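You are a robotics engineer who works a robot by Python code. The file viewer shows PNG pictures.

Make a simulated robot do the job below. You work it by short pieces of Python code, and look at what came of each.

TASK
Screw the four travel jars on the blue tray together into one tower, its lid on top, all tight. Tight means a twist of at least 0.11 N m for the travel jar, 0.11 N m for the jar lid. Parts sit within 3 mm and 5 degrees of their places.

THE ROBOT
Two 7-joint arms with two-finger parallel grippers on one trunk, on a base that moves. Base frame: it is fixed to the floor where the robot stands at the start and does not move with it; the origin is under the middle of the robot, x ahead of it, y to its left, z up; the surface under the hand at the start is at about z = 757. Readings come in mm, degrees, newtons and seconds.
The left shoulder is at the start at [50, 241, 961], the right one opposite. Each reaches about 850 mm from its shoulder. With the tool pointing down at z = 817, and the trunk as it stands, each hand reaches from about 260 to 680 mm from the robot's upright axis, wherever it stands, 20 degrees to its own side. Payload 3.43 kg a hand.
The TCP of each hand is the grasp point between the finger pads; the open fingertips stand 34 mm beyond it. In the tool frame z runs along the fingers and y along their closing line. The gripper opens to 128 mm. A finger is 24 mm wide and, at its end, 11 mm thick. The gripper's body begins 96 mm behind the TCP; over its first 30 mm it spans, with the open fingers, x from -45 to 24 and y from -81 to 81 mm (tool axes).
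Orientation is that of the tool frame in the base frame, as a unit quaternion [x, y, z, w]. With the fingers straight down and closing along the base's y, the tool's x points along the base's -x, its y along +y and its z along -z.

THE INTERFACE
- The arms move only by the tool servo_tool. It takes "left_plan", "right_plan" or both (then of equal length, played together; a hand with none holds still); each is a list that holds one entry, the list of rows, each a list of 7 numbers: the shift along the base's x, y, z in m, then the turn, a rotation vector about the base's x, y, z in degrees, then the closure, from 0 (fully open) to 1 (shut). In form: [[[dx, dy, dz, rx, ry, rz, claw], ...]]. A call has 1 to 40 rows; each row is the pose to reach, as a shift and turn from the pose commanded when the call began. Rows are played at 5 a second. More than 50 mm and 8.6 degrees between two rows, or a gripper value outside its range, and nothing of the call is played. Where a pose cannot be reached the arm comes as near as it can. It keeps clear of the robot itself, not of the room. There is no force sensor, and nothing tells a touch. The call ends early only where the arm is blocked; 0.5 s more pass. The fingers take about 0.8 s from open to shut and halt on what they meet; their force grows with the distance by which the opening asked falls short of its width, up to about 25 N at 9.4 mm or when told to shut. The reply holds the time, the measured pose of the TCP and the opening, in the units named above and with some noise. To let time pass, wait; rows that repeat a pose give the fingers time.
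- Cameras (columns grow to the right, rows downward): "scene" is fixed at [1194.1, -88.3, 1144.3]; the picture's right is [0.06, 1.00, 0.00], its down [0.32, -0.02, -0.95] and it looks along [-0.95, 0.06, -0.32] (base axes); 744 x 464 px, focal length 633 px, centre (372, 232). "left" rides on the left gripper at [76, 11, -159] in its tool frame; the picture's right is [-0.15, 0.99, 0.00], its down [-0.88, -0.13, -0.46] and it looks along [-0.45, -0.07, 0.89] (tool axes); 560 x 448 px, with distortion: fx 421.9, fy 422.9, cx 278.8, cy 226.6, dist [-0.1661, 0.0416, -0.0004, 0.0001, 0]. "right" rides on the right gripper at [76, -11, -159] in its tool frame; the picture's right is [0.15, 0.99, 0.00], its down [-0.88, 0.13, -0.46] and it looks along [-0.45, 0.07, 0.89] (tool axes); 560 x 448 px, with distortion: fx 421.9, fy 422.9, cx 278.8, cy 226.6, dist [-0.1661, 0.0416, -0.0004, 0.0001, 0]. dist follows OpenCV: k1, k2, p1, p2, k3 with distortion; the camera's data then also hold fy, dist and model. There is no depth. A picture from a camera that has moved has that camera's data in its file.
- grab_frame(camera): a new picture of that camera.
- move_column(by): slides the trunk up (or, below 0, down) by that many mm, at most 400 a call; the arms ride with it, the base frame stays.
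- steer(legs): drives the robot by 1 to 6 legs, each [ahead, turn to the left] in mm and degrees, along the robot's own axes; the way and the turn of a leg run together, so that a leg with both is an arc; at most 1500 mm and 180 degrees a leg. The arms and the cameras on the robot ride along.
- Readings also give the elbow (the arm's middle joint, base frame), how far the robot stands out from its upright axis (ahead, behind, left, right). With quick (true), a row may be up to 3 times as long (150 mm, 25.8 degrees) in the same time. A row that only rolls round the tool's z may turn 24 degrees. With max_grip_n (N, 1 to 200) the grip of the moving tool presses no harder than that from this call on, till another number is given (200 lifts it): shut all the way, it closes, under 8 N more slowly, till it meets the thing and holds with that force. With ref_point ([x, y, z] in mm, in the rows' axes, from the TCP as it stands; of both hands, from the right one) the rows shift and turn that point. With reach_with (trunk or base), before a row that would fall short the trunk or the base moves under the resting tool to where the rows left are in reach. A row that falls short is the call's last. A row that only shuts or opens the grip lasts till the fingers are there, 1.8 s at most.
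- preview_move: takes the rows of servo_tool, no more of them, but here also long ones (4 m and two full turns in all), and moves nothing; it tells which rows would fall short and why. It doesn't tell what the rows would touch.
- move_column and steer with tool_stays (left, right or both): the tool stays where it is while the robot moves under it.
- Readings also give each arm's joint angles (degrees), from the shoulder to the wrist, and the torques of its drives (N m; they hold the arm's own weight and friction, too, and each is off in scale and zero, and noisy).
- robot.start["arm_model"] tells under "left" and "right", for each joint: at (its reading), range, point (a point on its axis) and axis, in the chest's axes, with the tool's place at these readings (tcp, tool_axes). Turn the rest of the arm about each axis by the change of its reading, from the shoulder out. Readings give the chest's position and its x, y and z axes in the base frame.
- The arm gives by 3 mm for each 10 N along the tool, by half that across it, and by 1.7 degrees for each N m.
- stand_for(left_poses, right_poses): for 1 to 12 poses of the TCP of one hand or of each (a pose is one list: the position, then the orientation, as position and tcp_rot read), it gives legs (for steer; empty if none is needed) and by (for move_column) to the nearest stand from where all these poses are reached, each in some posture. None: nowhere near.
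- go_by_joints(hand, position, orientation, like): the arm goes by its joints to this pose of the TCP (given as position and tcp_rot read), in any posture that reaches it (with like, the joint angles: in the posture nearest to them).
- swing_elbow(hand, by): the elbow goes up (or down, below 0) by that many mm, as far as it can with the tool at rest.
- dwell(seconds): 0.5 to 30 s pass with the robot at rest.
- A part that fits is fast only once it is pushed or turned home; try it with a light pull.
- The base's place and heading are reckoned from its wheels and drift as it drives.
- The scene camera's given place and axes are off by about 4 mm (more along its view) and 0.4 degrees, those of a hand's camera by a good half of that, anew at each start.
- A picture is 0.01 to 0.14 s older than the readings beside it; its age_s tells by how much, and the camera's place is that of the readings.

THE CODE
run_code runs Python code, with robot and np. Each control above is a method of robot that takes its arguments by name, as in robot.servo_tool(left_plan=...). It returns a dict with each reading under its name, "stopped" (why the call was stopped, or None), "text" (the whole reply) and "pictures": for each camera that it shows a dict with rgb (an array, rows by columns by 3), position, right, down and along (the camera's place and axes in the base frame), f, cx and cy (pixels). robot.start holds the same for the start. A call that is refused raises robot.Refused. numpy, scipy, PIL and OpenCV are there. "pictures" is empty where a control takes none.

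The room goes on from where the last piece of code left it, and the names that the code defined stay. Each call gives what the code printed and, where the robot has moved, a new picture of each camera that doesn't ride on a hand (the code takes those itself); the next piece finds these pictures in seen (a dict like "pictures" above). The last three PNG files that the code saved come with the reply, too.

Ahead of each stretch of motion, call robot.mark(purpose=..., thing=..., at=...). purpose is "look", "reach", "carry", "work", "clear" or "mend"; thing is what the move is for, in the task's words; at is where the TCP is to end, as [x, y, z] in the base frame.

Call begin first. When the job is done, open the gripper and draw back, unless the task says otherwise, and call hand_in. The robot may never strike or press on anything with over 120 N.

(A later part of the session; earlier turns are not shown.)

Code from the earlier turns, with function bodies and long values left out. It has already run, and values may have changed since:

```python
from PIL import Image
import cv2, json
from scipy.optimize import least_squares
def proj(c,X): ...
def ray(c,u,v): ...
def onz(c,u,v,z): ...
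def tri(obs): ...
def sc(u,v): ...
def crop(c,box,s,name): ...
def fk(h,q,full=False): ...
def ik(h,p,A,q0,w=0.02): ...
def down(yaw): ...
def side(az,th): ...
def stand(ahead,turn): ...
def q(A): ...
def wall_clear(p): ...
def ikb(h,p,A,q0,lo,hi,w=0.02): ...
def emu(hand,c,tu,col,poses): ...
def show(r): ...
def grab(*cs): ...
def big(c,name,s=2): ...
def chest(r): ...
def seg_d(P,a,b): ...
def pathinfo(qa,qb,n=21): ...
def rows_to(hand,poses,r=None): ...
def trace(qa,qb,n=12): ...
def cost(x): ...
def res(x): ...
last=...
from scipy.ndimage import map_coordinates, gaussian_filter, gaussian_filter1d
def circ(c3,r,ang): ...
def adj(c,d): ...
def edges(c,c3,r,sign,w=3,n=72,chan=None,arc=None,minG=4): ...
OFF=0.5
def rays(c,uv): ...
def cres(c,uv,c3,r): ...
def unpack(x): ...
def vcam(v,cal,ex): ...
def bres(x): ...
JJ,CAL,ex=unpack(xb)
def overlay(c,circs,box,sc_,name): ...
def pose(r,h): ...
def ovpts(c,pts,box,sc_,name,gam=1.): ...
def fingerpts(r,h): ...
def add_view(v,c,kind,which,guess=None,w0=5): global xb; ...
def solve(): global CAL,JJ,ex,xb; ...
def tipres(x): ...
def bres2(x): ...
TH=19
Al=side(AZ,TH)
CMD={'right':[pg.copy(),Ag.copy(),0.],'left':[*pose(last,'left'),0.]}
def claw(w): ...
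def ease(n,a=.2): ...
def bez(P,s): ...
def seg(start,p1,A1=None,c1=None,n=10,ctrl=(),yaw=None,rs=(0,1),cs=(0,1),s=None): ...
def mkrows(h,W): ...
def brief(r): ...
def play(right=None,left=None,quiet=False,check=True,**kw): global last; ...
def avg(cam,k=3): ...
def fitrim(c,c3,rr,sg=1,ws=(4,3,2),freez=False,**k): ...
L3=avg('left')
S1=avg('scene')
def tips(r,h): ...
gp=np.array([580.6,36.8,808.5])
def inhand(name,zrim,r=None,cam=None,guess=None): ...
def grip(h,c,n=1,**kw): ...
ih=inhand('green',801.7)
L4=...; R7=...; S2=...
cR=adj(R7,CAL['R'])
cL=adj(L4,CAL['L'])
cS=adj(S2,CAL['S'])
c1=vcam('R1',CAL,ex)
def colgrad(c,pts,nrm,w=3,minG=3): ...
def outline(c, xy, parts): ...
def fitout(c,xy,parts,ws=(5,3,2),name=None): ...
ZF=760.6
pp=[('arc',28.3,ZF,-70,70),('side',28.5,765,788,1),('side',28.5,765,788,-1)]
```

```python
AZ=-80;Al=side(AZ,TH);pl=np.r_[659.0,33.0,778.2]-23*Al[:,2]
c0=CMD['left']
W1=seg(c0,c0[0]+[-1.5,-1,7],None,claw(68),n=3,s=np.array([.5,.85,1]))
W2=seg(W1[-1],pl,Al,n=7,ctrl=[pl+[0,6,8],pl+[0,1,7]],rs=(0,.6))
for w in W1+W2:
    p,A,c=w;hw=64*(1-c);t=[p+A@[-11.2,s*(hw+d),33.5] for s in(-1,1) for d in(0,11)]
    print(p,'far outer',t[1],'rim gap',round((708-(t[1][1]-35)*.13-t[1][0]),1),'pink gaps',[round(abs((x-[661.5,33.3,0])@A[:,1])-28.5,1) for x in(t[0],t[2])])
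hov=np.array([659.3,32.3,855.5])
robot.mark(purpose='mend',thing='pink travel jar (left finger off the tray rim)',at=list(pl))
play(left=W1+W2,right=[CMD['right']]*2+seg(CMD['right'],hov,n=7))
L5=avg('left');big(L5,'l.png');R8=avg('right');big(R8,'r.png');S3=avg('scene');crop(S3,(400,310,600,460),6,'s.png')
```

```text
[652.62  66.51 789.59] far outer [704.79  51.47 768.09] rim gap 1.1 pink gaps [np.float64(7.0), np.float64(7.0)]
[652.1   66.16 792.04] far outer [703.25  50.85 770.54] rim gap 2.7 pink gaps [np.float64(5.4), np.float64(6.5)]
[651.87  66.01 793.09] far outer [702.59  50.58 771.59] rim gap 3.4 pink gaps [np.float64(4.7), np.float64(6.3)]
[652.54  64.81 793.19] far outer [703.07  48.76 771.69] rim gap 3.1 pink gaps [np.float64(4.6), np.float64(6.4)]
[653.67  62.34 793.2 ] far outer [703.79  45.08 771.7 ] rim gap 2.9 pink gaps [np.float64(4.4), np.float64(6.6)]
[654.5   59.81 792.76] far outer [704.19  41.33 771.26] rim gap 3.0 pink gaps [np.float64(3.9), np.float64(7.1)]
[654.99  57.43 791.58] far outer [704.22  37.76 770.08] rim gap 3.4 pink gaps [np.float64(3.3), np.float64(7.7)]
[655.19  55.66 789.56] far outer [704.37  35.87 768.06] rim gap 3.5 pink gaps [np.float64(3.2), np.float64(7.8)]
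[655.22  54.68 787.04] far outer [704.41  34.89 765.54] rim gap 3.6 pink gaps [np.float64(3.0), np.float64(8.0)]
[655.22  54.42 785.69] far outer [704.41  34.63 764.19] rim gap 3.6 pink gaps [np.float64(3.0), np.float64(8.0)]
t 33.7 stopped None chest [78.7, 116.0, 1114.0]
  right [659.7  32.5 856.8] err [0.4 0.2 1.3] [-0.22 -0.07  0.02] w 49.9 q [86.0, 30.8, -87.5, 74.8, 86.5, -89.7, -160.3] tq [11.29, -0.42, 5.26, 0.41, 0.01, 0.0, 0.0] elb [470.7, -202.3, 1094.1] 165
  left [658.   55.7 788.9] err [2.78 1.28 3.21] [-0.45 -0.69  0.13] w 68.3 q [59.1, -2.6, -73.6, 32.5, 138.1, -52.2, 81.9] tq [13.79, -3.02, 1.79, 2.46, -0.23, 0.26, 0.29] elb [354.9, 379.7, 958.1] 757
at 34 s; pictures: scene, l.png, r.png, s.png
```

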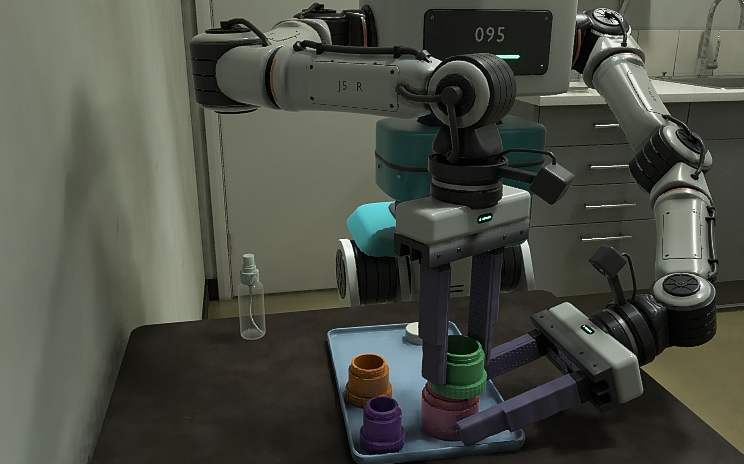

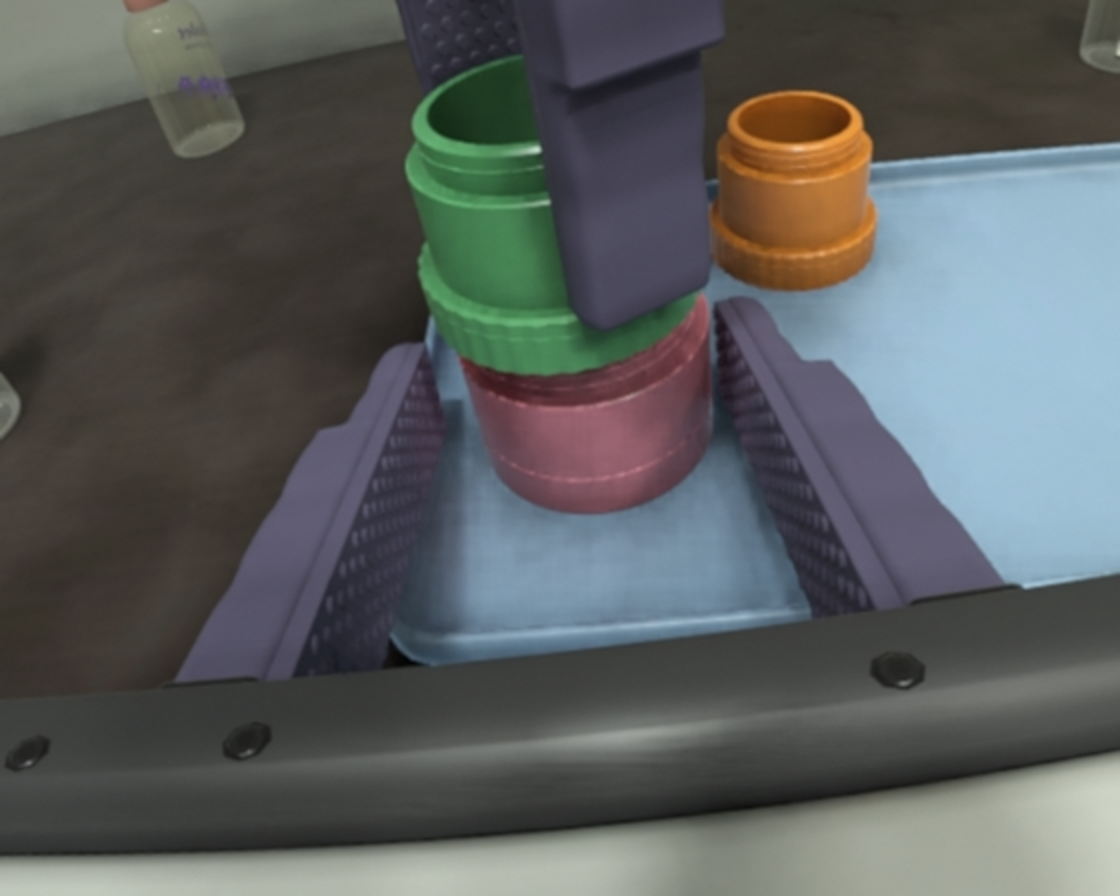

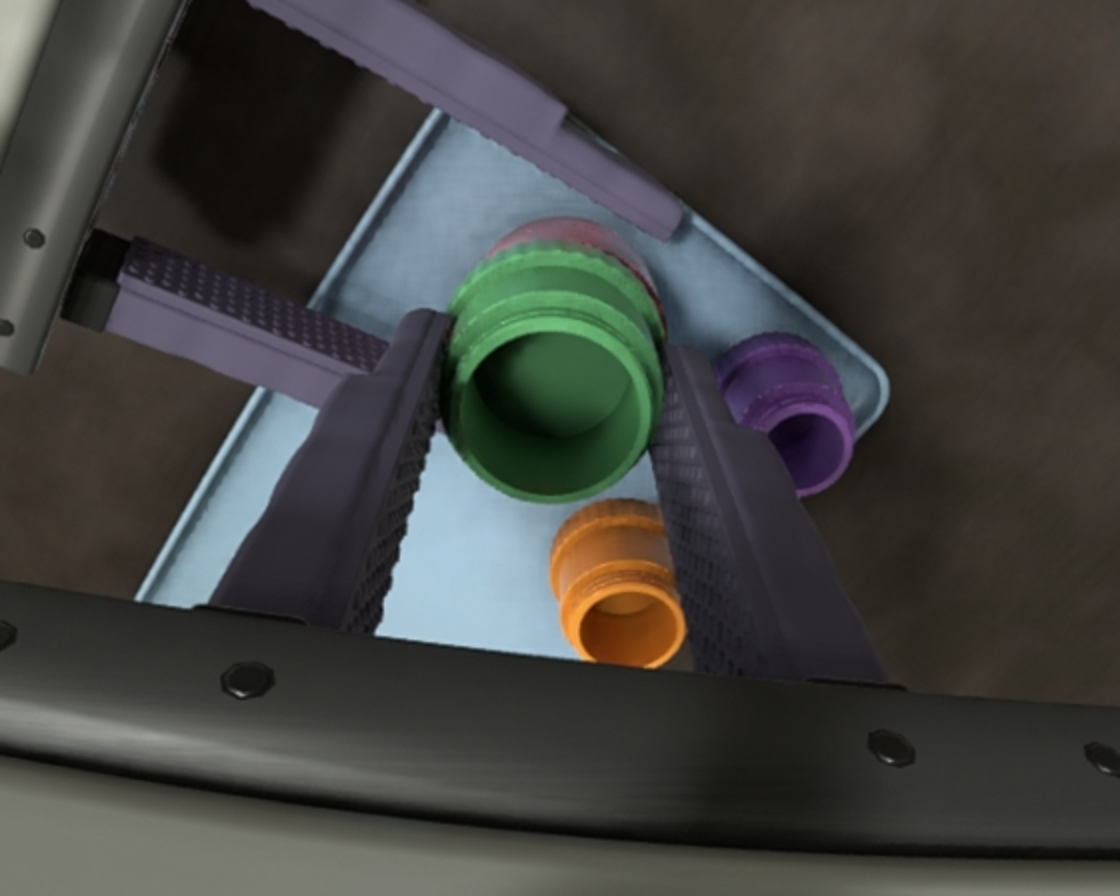

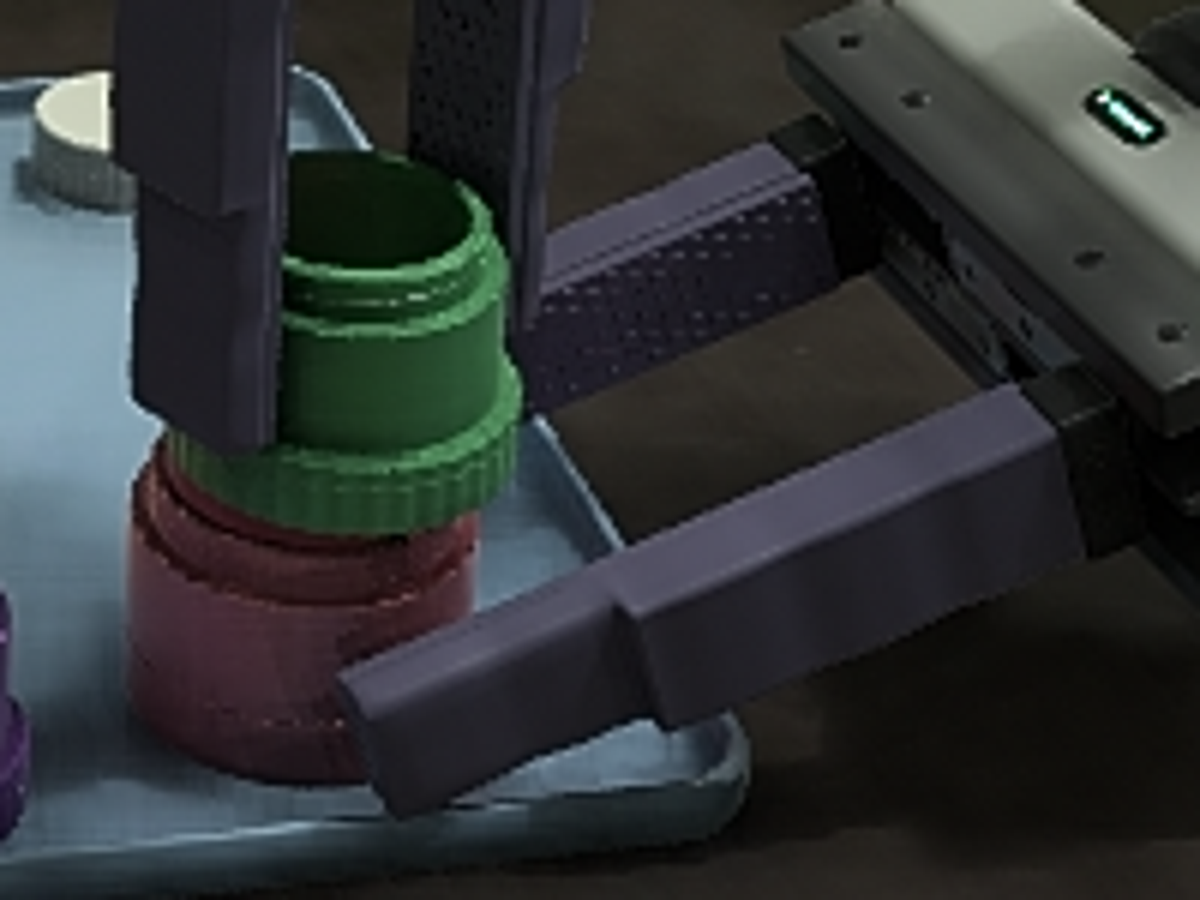

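```python
cR=adj(R8,CAL['R']);cL=adj(L5,CAL['L']);cS=adj(S3,CAL['S'])
for n,uvS in dict(orange=(368,363),purple=(382,405)).items():
    z=JJ[n][2];g=onz(cS,*uvS,z);a=fitrim(cS,g,JJ[n][3],1);print(n,'S',a)
    print('   R',fitrim(cR,a[0],JJ[n][3],1))
    if n=='orange': print('   L',fitrim(cL,a[0],JJ[n][3],1,ws=(7,4,2)))
print('pink S',fitout(cS,[660,27],[('arc',28.3,ZF,-70,5),('side',28.5,765,788,-1),('side',28.5,781,790,1)]))
print('pink L',fitout(cL,[659,30],[('arc',28.3,ZF,-70,70),('side',28.5,763,785,1),('side',28.5,763,785,-1)]))
print('far rim top R',[onz(cR,u/2,v/2,768.5) for u,v in [(700,224),(780,290),(860,356)]])
print(tips(last,'left')[[0,2,4,6]])
p,A=pose(last,'left');w=last['left_grip_width']/2
pts=np.array([p+A@[x,-(w+t),z] for t in(0,11) for x in(-12,12) for z in(34,24,14,4,-6,-16)])
ovpts(cR,pts,(250,40,400,170),8,'r.png',.7);ovpts(cS,pts,(435,395,535,464),12,'s.png',.6)
```

```text
orange S (array([606.63, -51.49, 801.59]), 72, 0.16)
   R (array([606.62, -50.58, 801.59]), 61, 0.14)
   L (array([608.56, -49.61, 801.59]), 72, 0.1)
purple S (array([685.94, -41.88, 801.55]), 62, 0.19)
   R (array([685.52, -40.98, 801.55]), 50, 0.1)
pink S (array([661.46,  27.4 ]), 22, 35, 0.23)
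pink L (array([661.39,  30.27]), 46, 48, 0.14)
far rim top R [array([707.46,  19.09, 768.5 ]), array([710.97, -12.93, 768.5 ]), array([715.2 , -47.74, 768.5 ])]
[[696.8   33.95 768.04]
 [697.83  26.94 789.29]
 [707.63  35.88 768.15]
 [708.66  28.87 789.4 ]]
at 34 s; pictures: r.png, s.png
```

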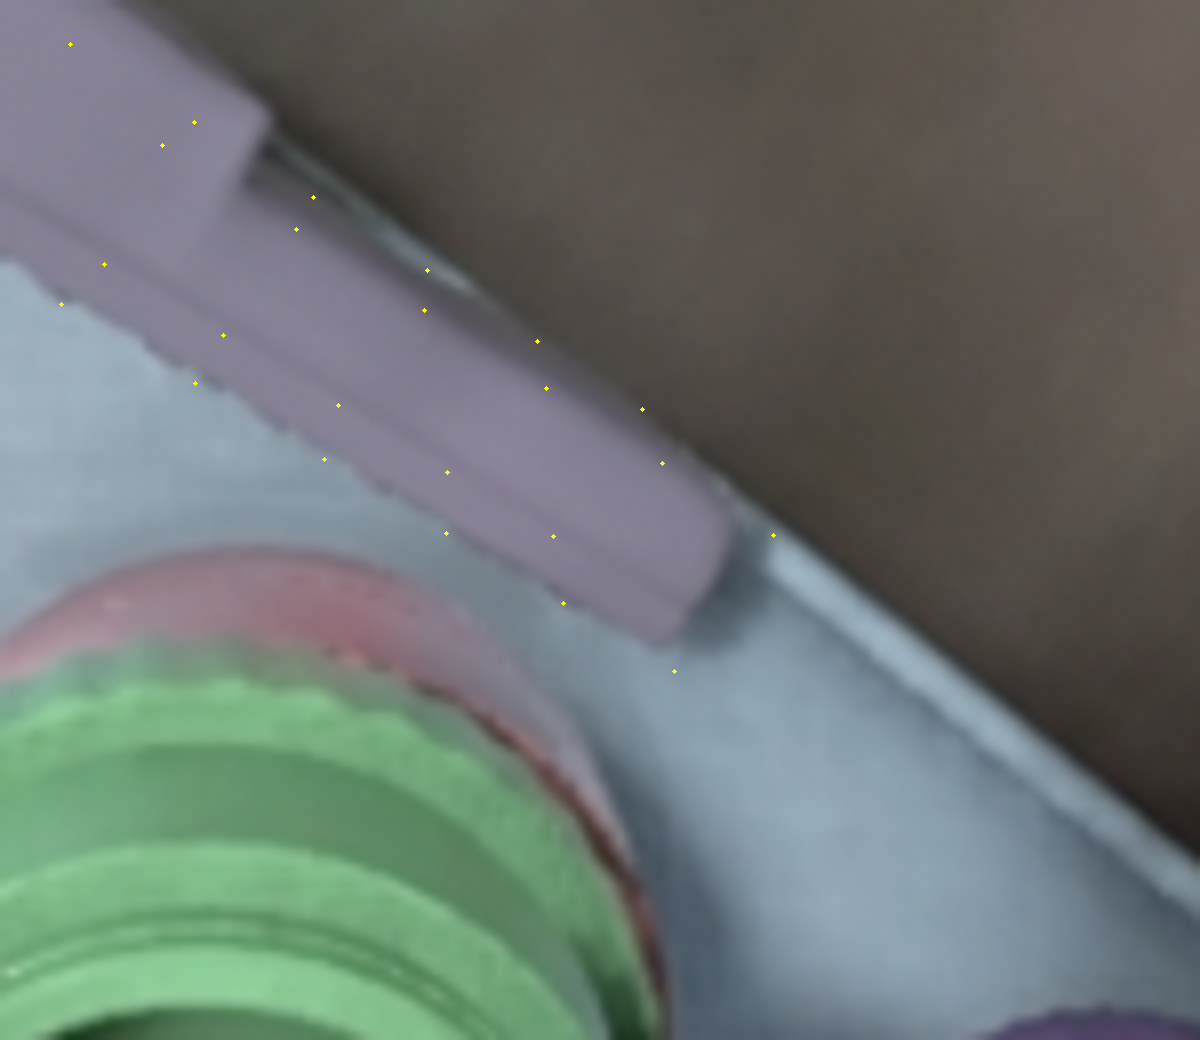

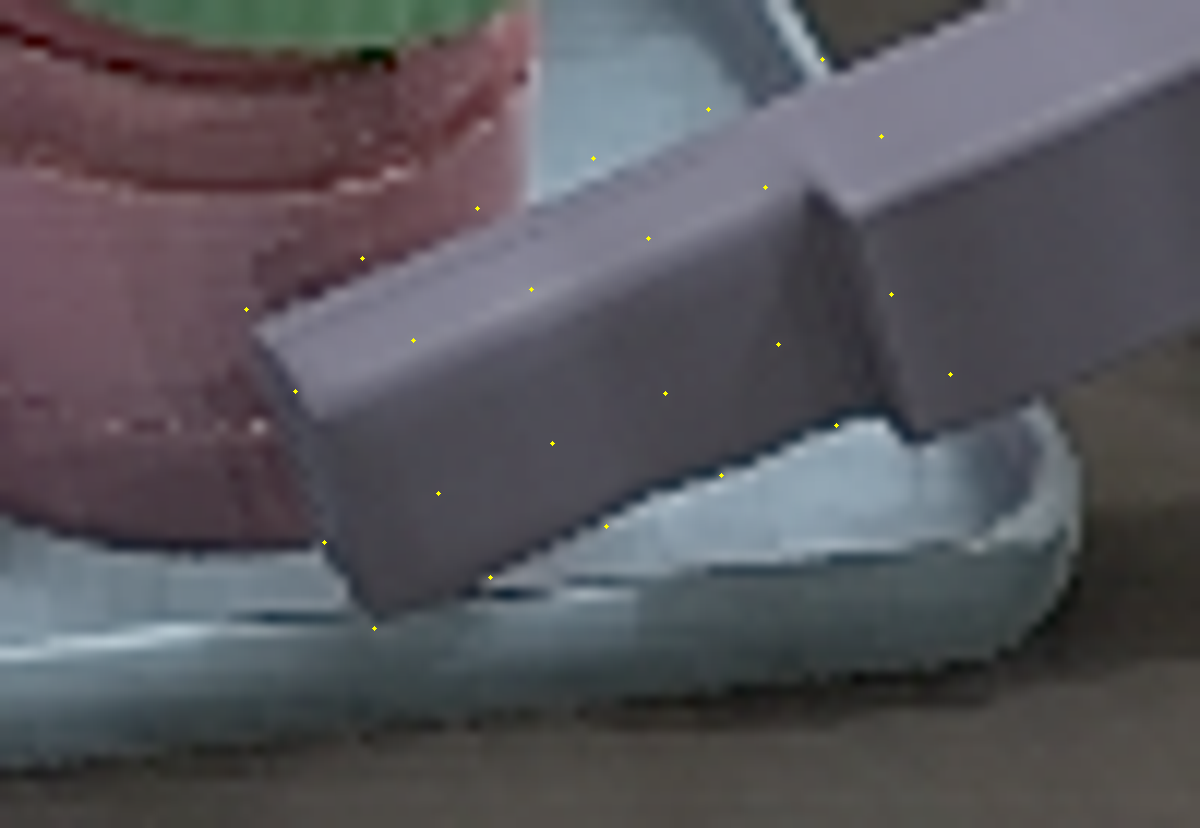

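```python
c0=CMD['left'];pl=np.r_[659.6,28.3,778.2]-23*Al[:,2]
up=c0[0]+[0,0,9]
W=[[up-[0,0,2],Al,c0[2]],[up,Al,c0[2]],[up,Al,c0[2]]]
W+=seg(W[-1],pl+[0,0,8.5],None,claw(63),n=4,cs=(0,.6))
robot.mark(purpose='mend',thing='pink travel jar (left finger off the tray rim)',at=list(pl))
play(left=W)
L6=avg('left');R9=avg('right');S4=avg('scene');cR=adj(R9,CAL['R']);cL=adj(L6,CAL['L']);cS=adj(S4,CAL['S'])
print('orange',fitrim(cS,[606.6,-51.5,801.6],15.72),fitrim(cL,[608.5,-49.6,801.6],15.72))
print('pink L',fitout(cL,[661,30],[('arc',28.3,ZF,-70,70),('side',28.5,763,785,1),('side',28.5,763,785,-1)]))
print(tips(last,'left')[[0,2,4,6,8,10]])
big(L6,'l.png');crop(R9,(130,30,430,260),4,'r.png')
```

```text
t 36.0 stopped None chest [80.0, 115.4, 1114.0]
  right [660.2  32.6 856.3] err [0.9 0.3 0.8] [-0.11 -0.03  0.02] w 49.9 q [86.0, 30.8, -87.5, 74.8, 86.5, -89.7, -160.3] tq [11.22, -0.33, 5.21, 0.1, -0.02, -0.04, -0.02] elb [470.7, -202.3, 1094.1] 165
  left [654.3  51.3 794.1] err [-1.52  1.58 -0.09] [ 0.09 -0.19  0.21] w 63.2 q [59.3, -1.1, -74.5, 36.9, 136.8, -50.0, 85.4] tq [18.49, -3.84, 4.87, 4.01, 0.8, -0.16, -0.02] elb [352.3, 385.0, 961.7] 762
orange (array([606.48, -51.8 , 801.6 ]), 72, 0.14) (array([607.53, -46.27, 801.6 ]), 71, 0.2)
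pink L (array([659.75,  31.4 ]), 47, 48, 0.11)
[[690.44  29.35 772.69]
 [691.66  22.14 793.86]
 [701.26  31.3  772.72]
 [702.49  24.09 793.9 ]
 [628.24  18.15 772.46]
 [629.46  10.94 793.64]]
at 36 s; pictures: scene, l.png, r.png
```

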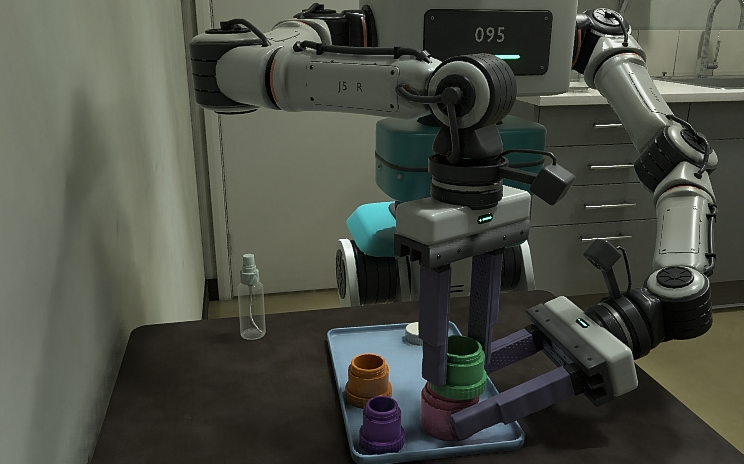

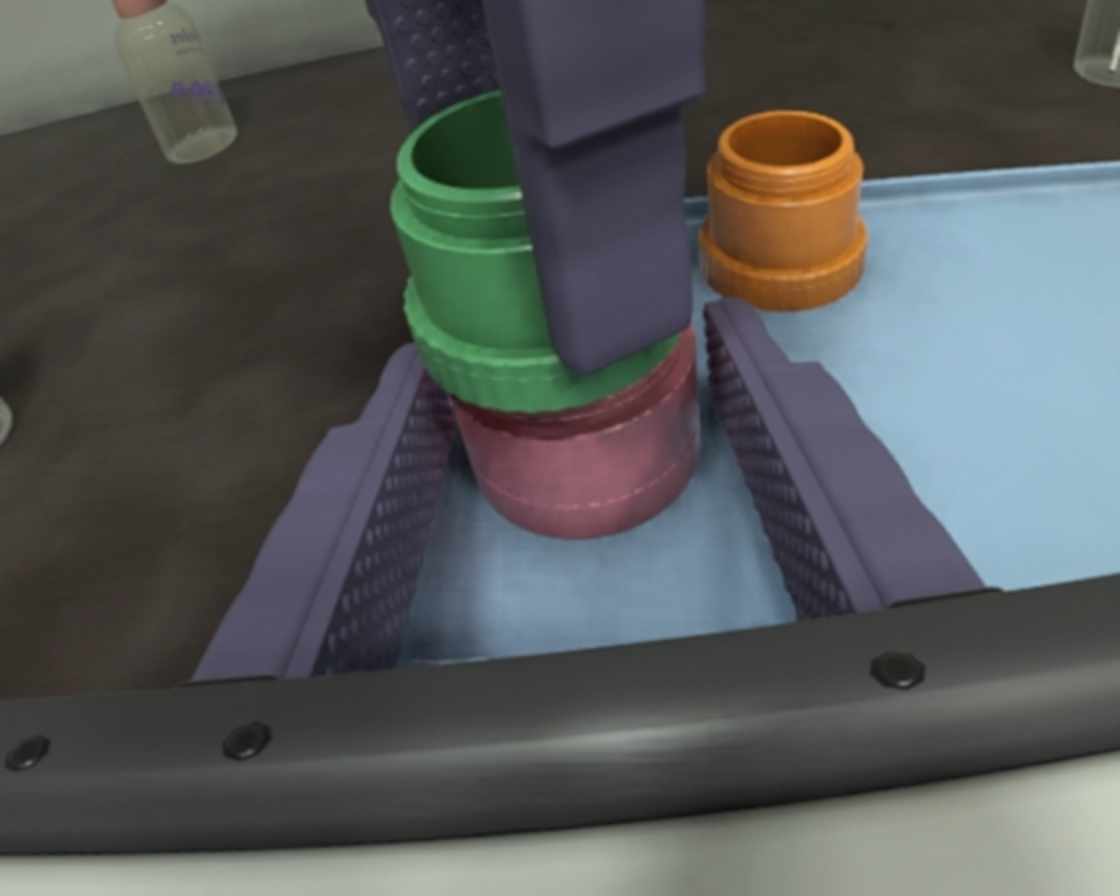

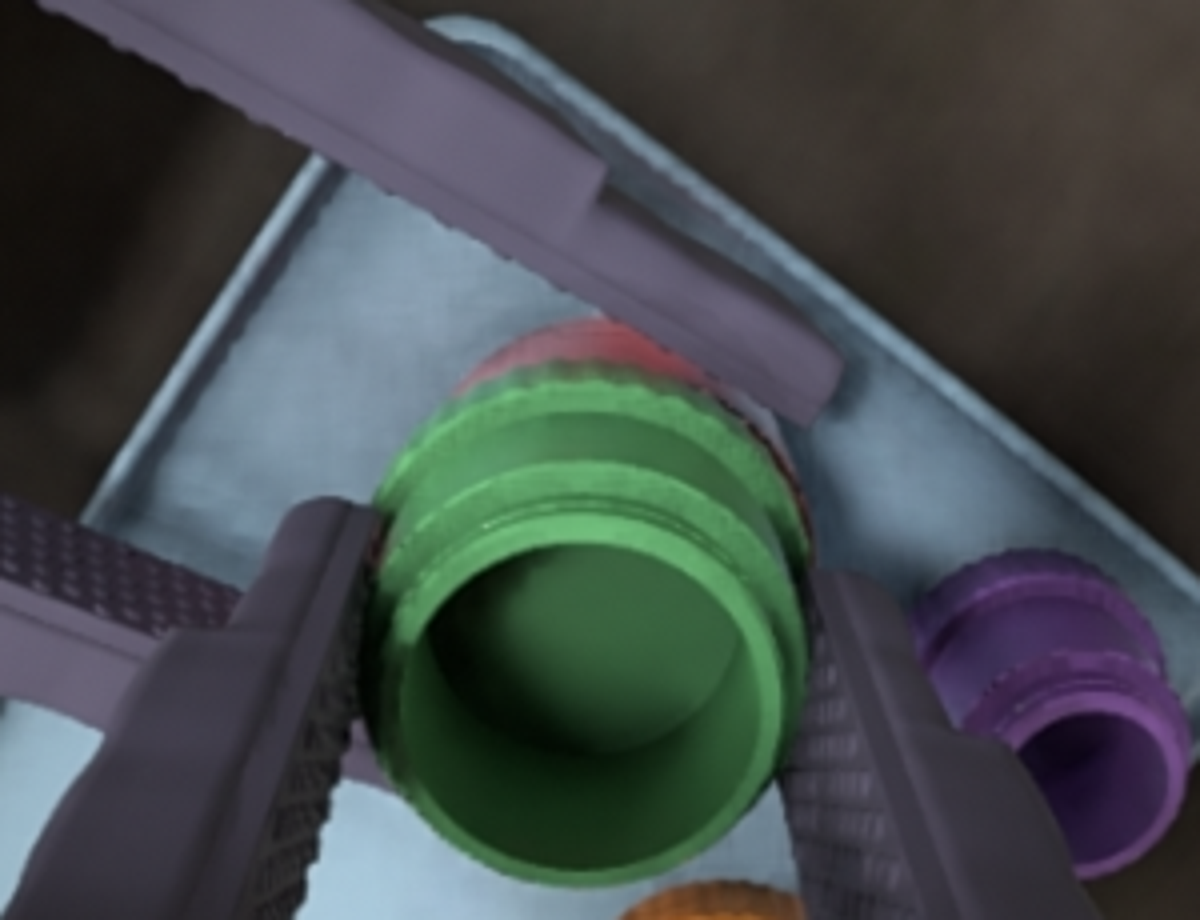

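```python
pl=pl+[0,-1.2,0]
robot.mark(purpose='reach',thing='pink travel jar',at=list(pl))
W=seg(CMD['left'],pl,n=3);W+=[W[-1],[pl,Al,1.]]
play(left=W,max_grip_n=200)
L7=avg('left');R10=avg('right');S5=avg('scene');cR=adj(R10,CAL['R']);cL=adj(L7,CAL['L']);cS=adj(S5,CAL['S'])
big(L7,'l.png');crop(R10,(130,30,430,260),4,'r.png');crop(S5,(400,320,540,460),8,'s.png')
print('orange',fitrim(cS,[606.6,-51.5,801.6],15.72),fitrim(cL,[608.5,-49.6,801.6],15.72))
```

```text
t 37.9 stopped None chest [80.1, 115.2, 1114.0]
  right [660.2  32.4 856.3] err [0.9 0.1 0.8] [-0.11 -0.03  0.02] w 49.9 q [86.0, 30.8, -87.5, 74.8, 86.5, -89.7, -160.3] tq [11.5, -0.18, 5.58, -0.01, 0.12, 0.0, -0.02] elb [470.7, -202.3, 1094.1] 165
  left [655.1  48.2 787.1] err [-0.72 -0.32  1.41] [-0.09 -0.12  0.05] w 56.5 q [58.8, -2.8, -73.7, 33.4, 136.9, -51.3, 83.3] tq [18.73, -3.72, 4.42, 4.01, 0.76, -0.05, 0.01] elb [351.8, 377.9, 957.4] 755
orange (array([606.46, -51.79, 801.6 ]), 72, 0.15) (array([607.93, -47.8 , 801.6 ]), 72, 0.12)
at 38 s; pictures: scene, l.png, r.png, s.png
```

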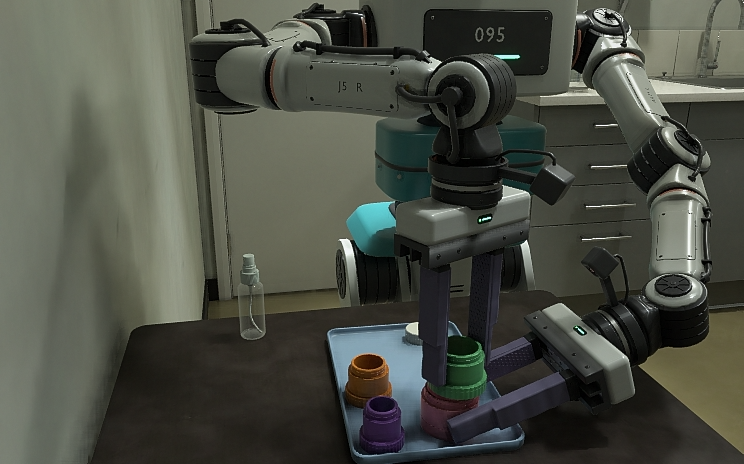

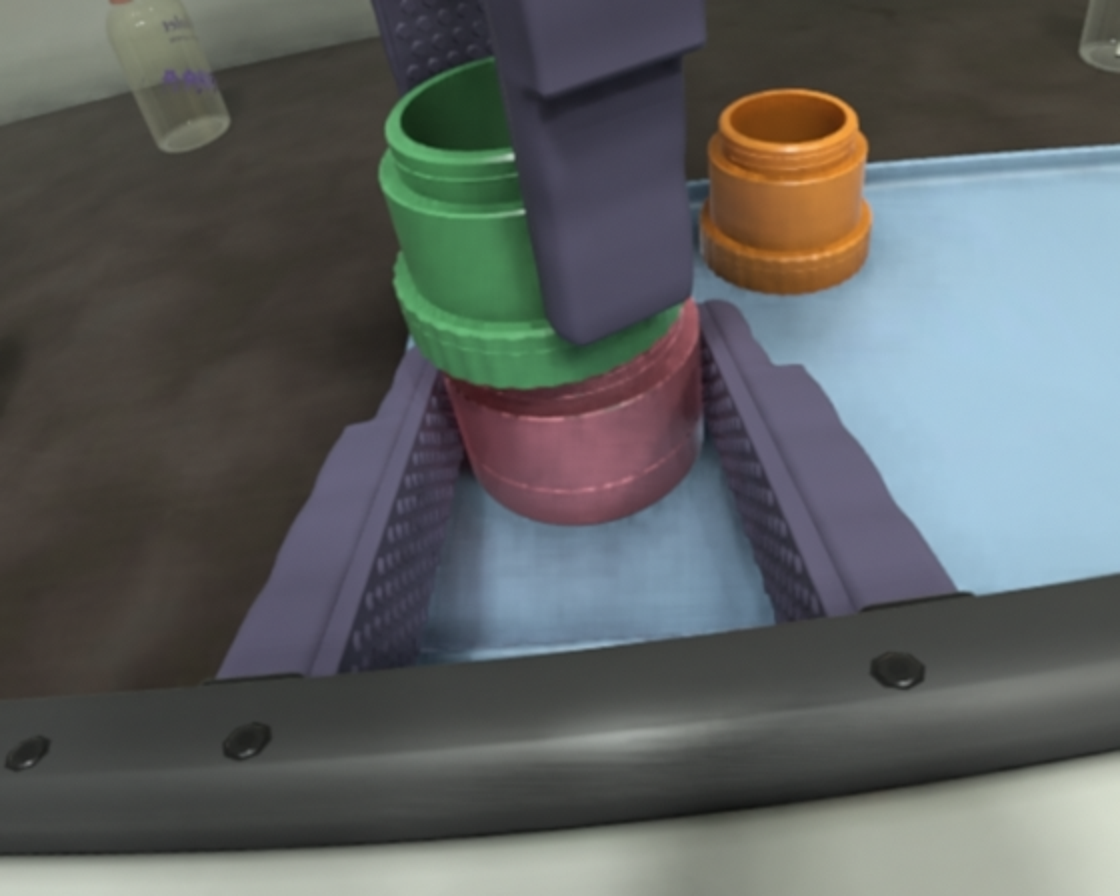

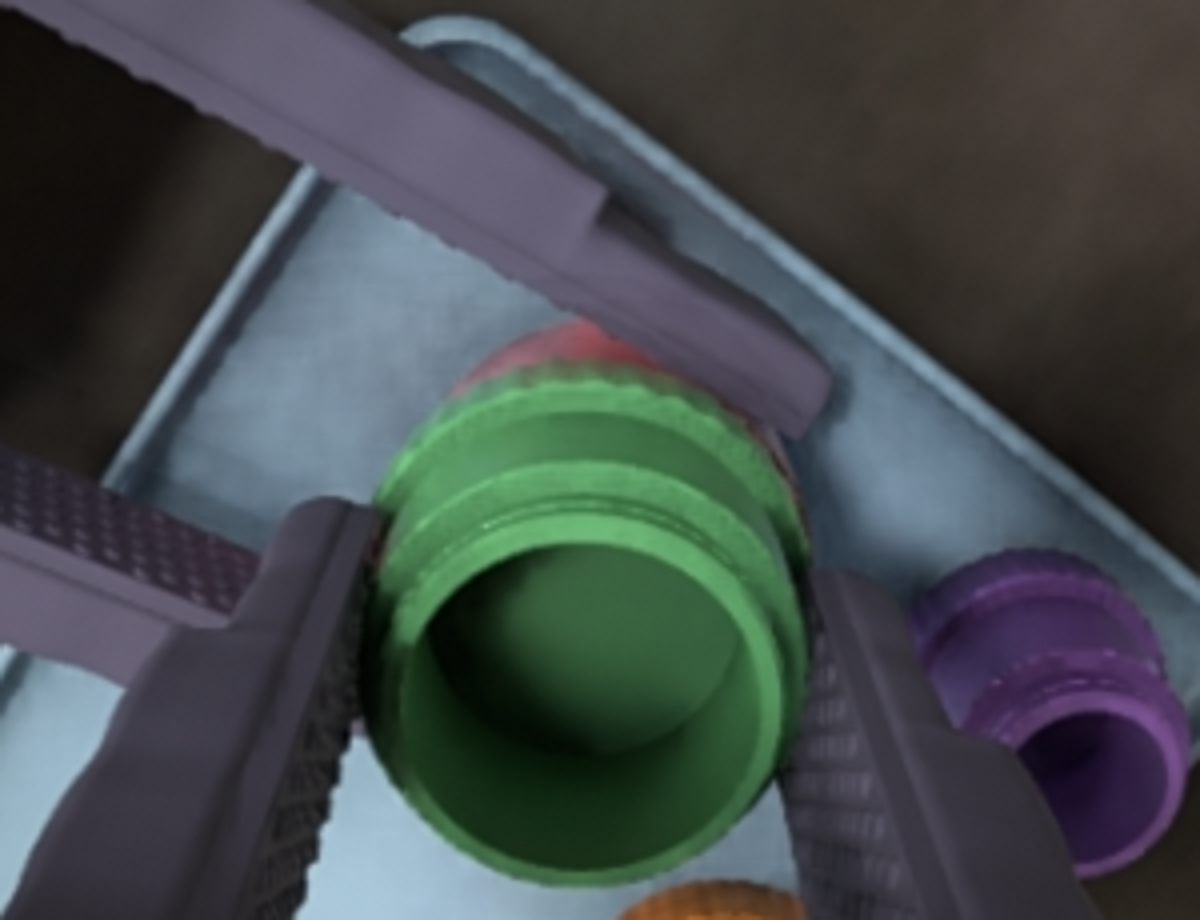

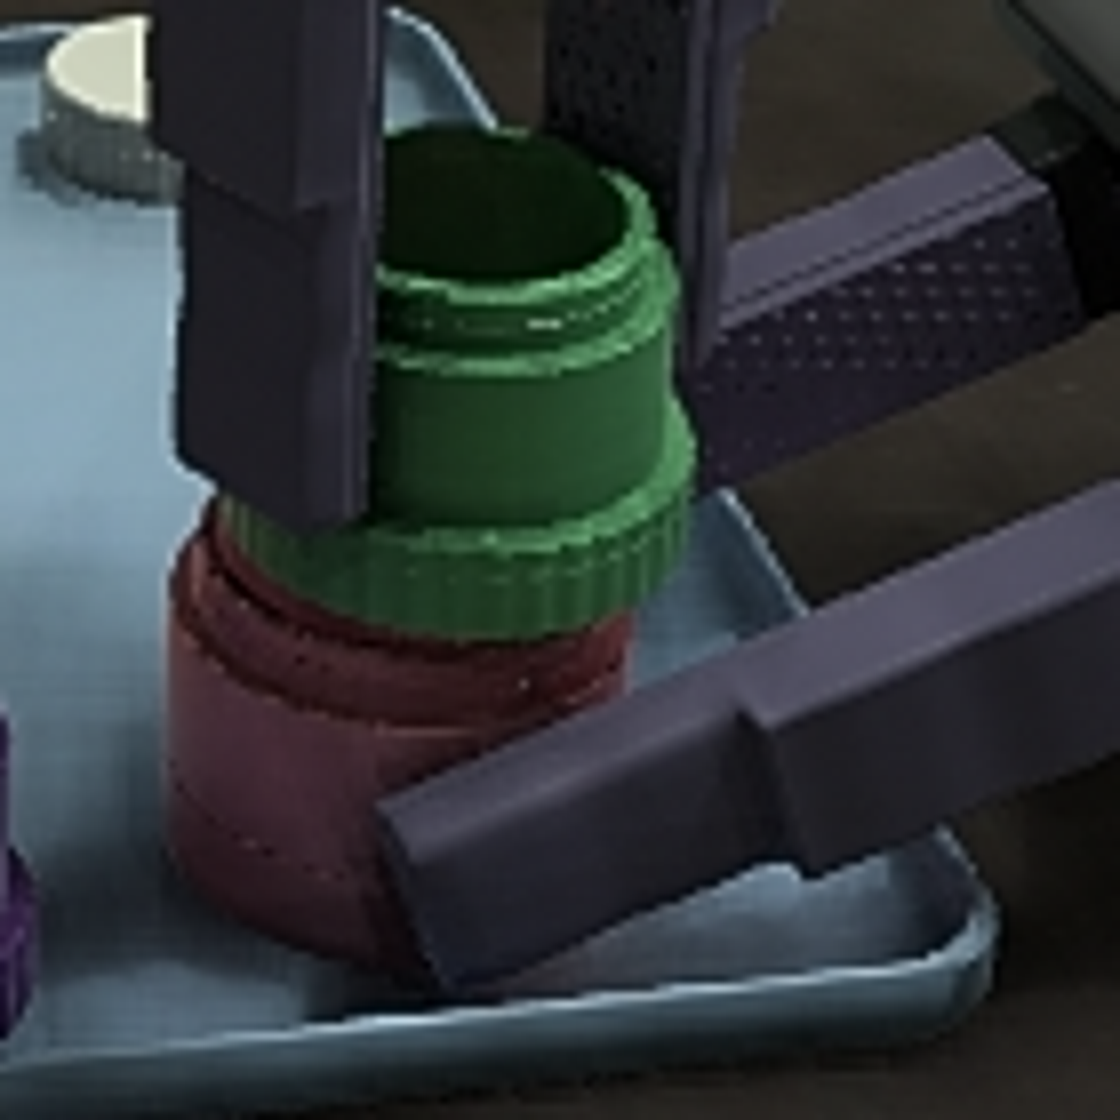

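```python
def pts_of(c,xy,parts,ws=(4,2)):
    x=fitout(c,xy,parts,ws)[0];p,n=outline(c,x,parts);d=colgrad(c,p,n,2);ok=np.abs(np.nan_to_num(d,nan=9))<1.5;return ok,(p+n*d[:,None])[ok]
def fitmulti(items,xy,freez=True,show=None):
    # items: (cam, function dz->parts, guess)
    D=[(c,f,*pts_of(c,g,f(0))) for c,f,g in items]
    def F(x):
        o=[]
        for c,f,ok,E in D:
            pp,nn=outline(c,x[:2],f(x[2]));o.append(((E-pp[ok])*nn[ok]).sum(1))
        return np.r_[np.concatenate(o),x[2]*(.05 if freez else 100)]
    s=least_squares(F,[*xy,0],loss='cauchy',f_scale=.4);return s.x,round(float(np.median(np.abs(s.fun))),2),[len(d[3]) for d in D]
ZF=759.9
pS=lambda dz:[('arc',28.3,ZF+dz,-75,-15),('side',28.4,764,790,-1),('side',28.4,786,791,1)]
pL=lambda dz:[('arc',28.3,ZF+dz,-65,65),('side',28.4,772,790,1),('side',28.4,772,790,-1)]
zb=ZF+856.3-808.3
gS=lambda dz:[('arc',28.4,zb+dz,-60,70),('side',25,zb+17,zb+31,1),('side',28.5,zb+2,zb+9,1),('side',28.5,zb+2,zb+7,-1)]
gL=lambda dz:[('arc',28.4,zb+dz,-70,50),('side',25,zb+20,zb+31,-1),('side',28.5,zb+2,zb+9,-1)]
print('pink',fitout(cS,[659,27],pS(0)),fitout(cL,[660,30],pL(0)))
print('green',fitout(cS,[660,33],gS(0)),fitout(cL,[662,35],gL(0)))
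print('green rims',fitrim(cS,[660,33,zb+41.8],19.17,arc=(-20,170)),fitrim(cL,[662,35,zb+41.8],19.17,arc=(-70,90)))
def drawout(c,sets,box,sc_,name):
    im=np.array(Image.fromarray((255*(c['rgb']/255.)**.7).astype(np.uint8)).crop(box).resize(((box[2]-box[0])*sc_,(box[3]-box[1])*sc_),Image.BICUBIC))
    for xy,parts in sets:
        for p in (outline(c,xy,parts)[0]-box[:2])*sc_: cv2.circle(im,(int(p[0]),int(p[1])),2,(255,255,0),-1)
    Image.fromarray(im).save(name)
drawout(cS,[(fitout(cS,[659,27],pS(0))[0],pS(0)),(fitout(cS,[660,33],gS(0))[0],gS(0))],(405,325,505,450),8,'s.png')
drawout(cL,[(fitout(cL,[660,30],pL(0))[0],pL(0)),(fitout(cL,[662,35],gL(0))[0],gL(0))],(170,20,380,280),4,'l.png')
```

```text
pink (array([660.17,  26.7 ]), 24, 32, 0.3) (array([660.17,  30.18]), 40, 46, 0.2)
code28:14: RuntimeWarning: invalid value encountered in arccos
  _,r,z0,z1,sg=p;b=a+sg*np.arccos(r/D)
green (array([662.85,  32.69]), 36, 56, 0.28) (array([661.14,  36.88]), 41, 44, 0.19)
green rims (array([662.63,  32.55, 849.7 ]), 59, 0.23) (array([663.69,  31.75, 849.7 ]), 9, 0.34)
at 38 s; pictures: s.png, l.png
```

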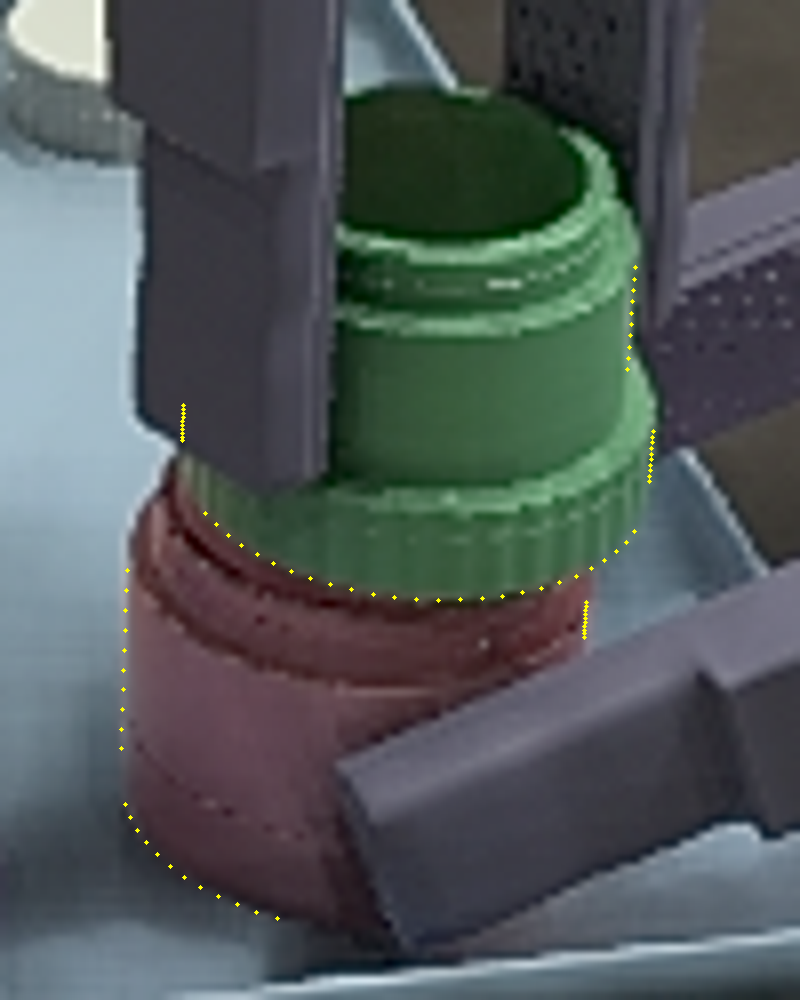

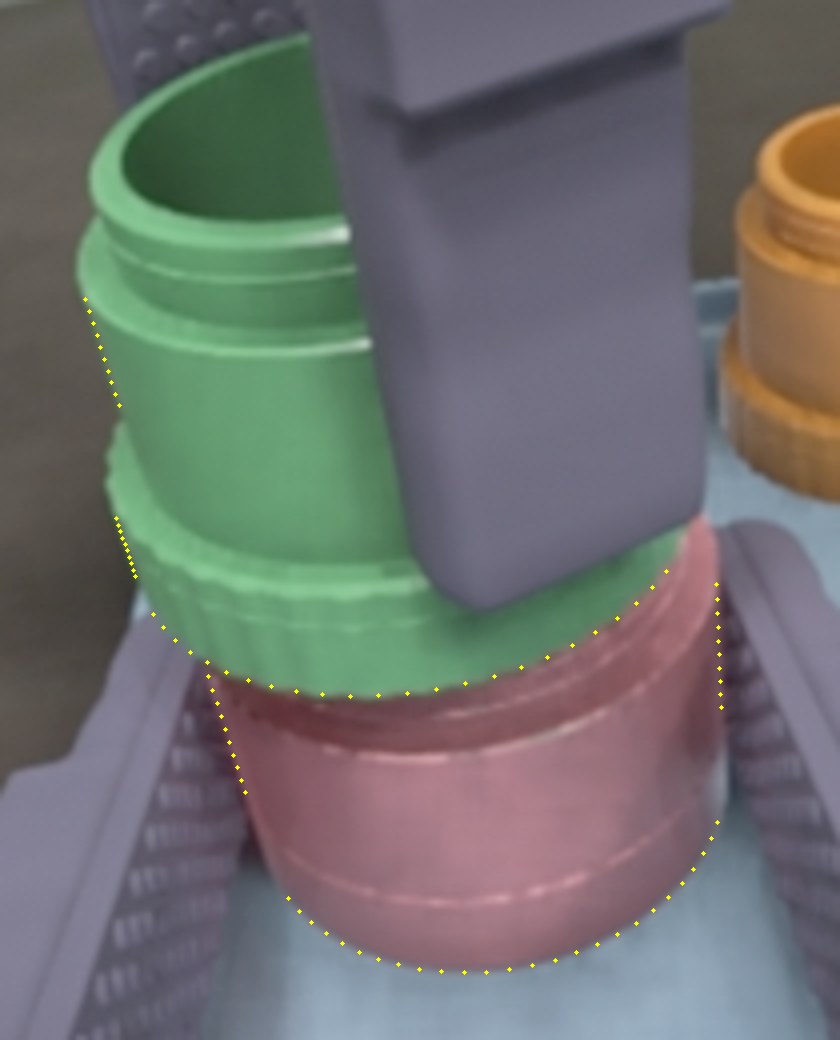

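```python
tgt=np.array([658.8,26.0,852.2])
robot.mark(purpose='carry',thing='green travel jar onto the pink travel jar',at=[658.8,26.0,844])
play(right=seg(CMD['right'],tgt,n=4,ctrl=[tgt+[0,0,3]]),max_grip_n=10)
def lateral(c,xy):
    v=c['position'][:2]-np.array(xy);v/=np.linalg.norm(v);return np.array([-v[1],v[0]])
def look():
    global Lc,Rc,Sc,cR,cL,cS
    Lc,Rc,Sc=avg('left'),avg('right'),avg('scene');cR=adj(Rc,CAL['R']);cL=adj(Lc,CAL['L']);cS=adj(Sc,CAL['S'])
def offs(a,b):
    M=np.array([lateral(cS,a[0]),lateral(cL,a[1])]);return np.linalg.solve(M,[M[0]@(b[0]-a[0]),M[1]@(b[1]-a[1])])
look();zb=ZF+last['right_position'][2]-808.3-.6
gS=lambda dz:[('arc',28.7,zb+dz,-60,70),('side',25,zb+17,zb+31,1),('side',28.8,zb+2,zb+9,1)]
gL=lambda dz:[('arc',28.7,zb+dz,-70,50),('side',25,zb+20,zb+31,-1),('side',28.8,zb+2,zb+9,-1)]
pL=lambda dz:[('arc',28.3,ZF+dz,-65,65),('side',28.4,772,788,1),('side',28.4,772,785,-1)]
a=[fitout(cS,[660,26.7],pS(0),(2,2))[0],fitout(cL,[660,30],pL(0),(3,2))[0]];b=[fitout(cS,[661,26.5],gS(0),(3,2))[0],fitout(cL,[660,30],gL(0))[0]]
print(a,b,offs(a,b))
drawout(cS,[(a[0],pS(0)),(b[0],gS(0))],(405,325,505,450),8,'s.png');drawout(cL,[(a[1],pL(0)),(b[1],gL(0))],(170,20,380,280),4,'l.png')
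```

```text
t 39.0 stopped None chest [80.1, 115.2, 1114.0]
  right [657.6  24.6 852.1] err [-1.2 -1.4 -0.1] [-0.11 -0.03  0.02] w 49.9 q [85.6, 31.9, -87.5, 75.8, 86.3, -89.4, -160.4] tq [11.04, 0.03, 5.4, 0.01, 0.08, 0.0, -0.02] elb [470.5, -204.4, 1091.9] 163
  left [655.1  48.2 787.1] err [-0.72 -0.32  1.41] [-0.09 -0.12  0.05] w 56.5 q [58.8, -2.8, -73.7, 33.4, 136.9, -51.3, 83.3] tq [18.71, -3.32, 4.35, 4.36, 0.79, -0.09, 0.04] elb [351.8, 377.9, 957.4] 755
[array([660.32,  27.32]), array([660.15,  30.1 ])] [array([658.75,  27.11]), array([660.77,  28.84])] [ 0.46 -0.6 ]
at 39 s; pictures: scene, s.png, l.png
```

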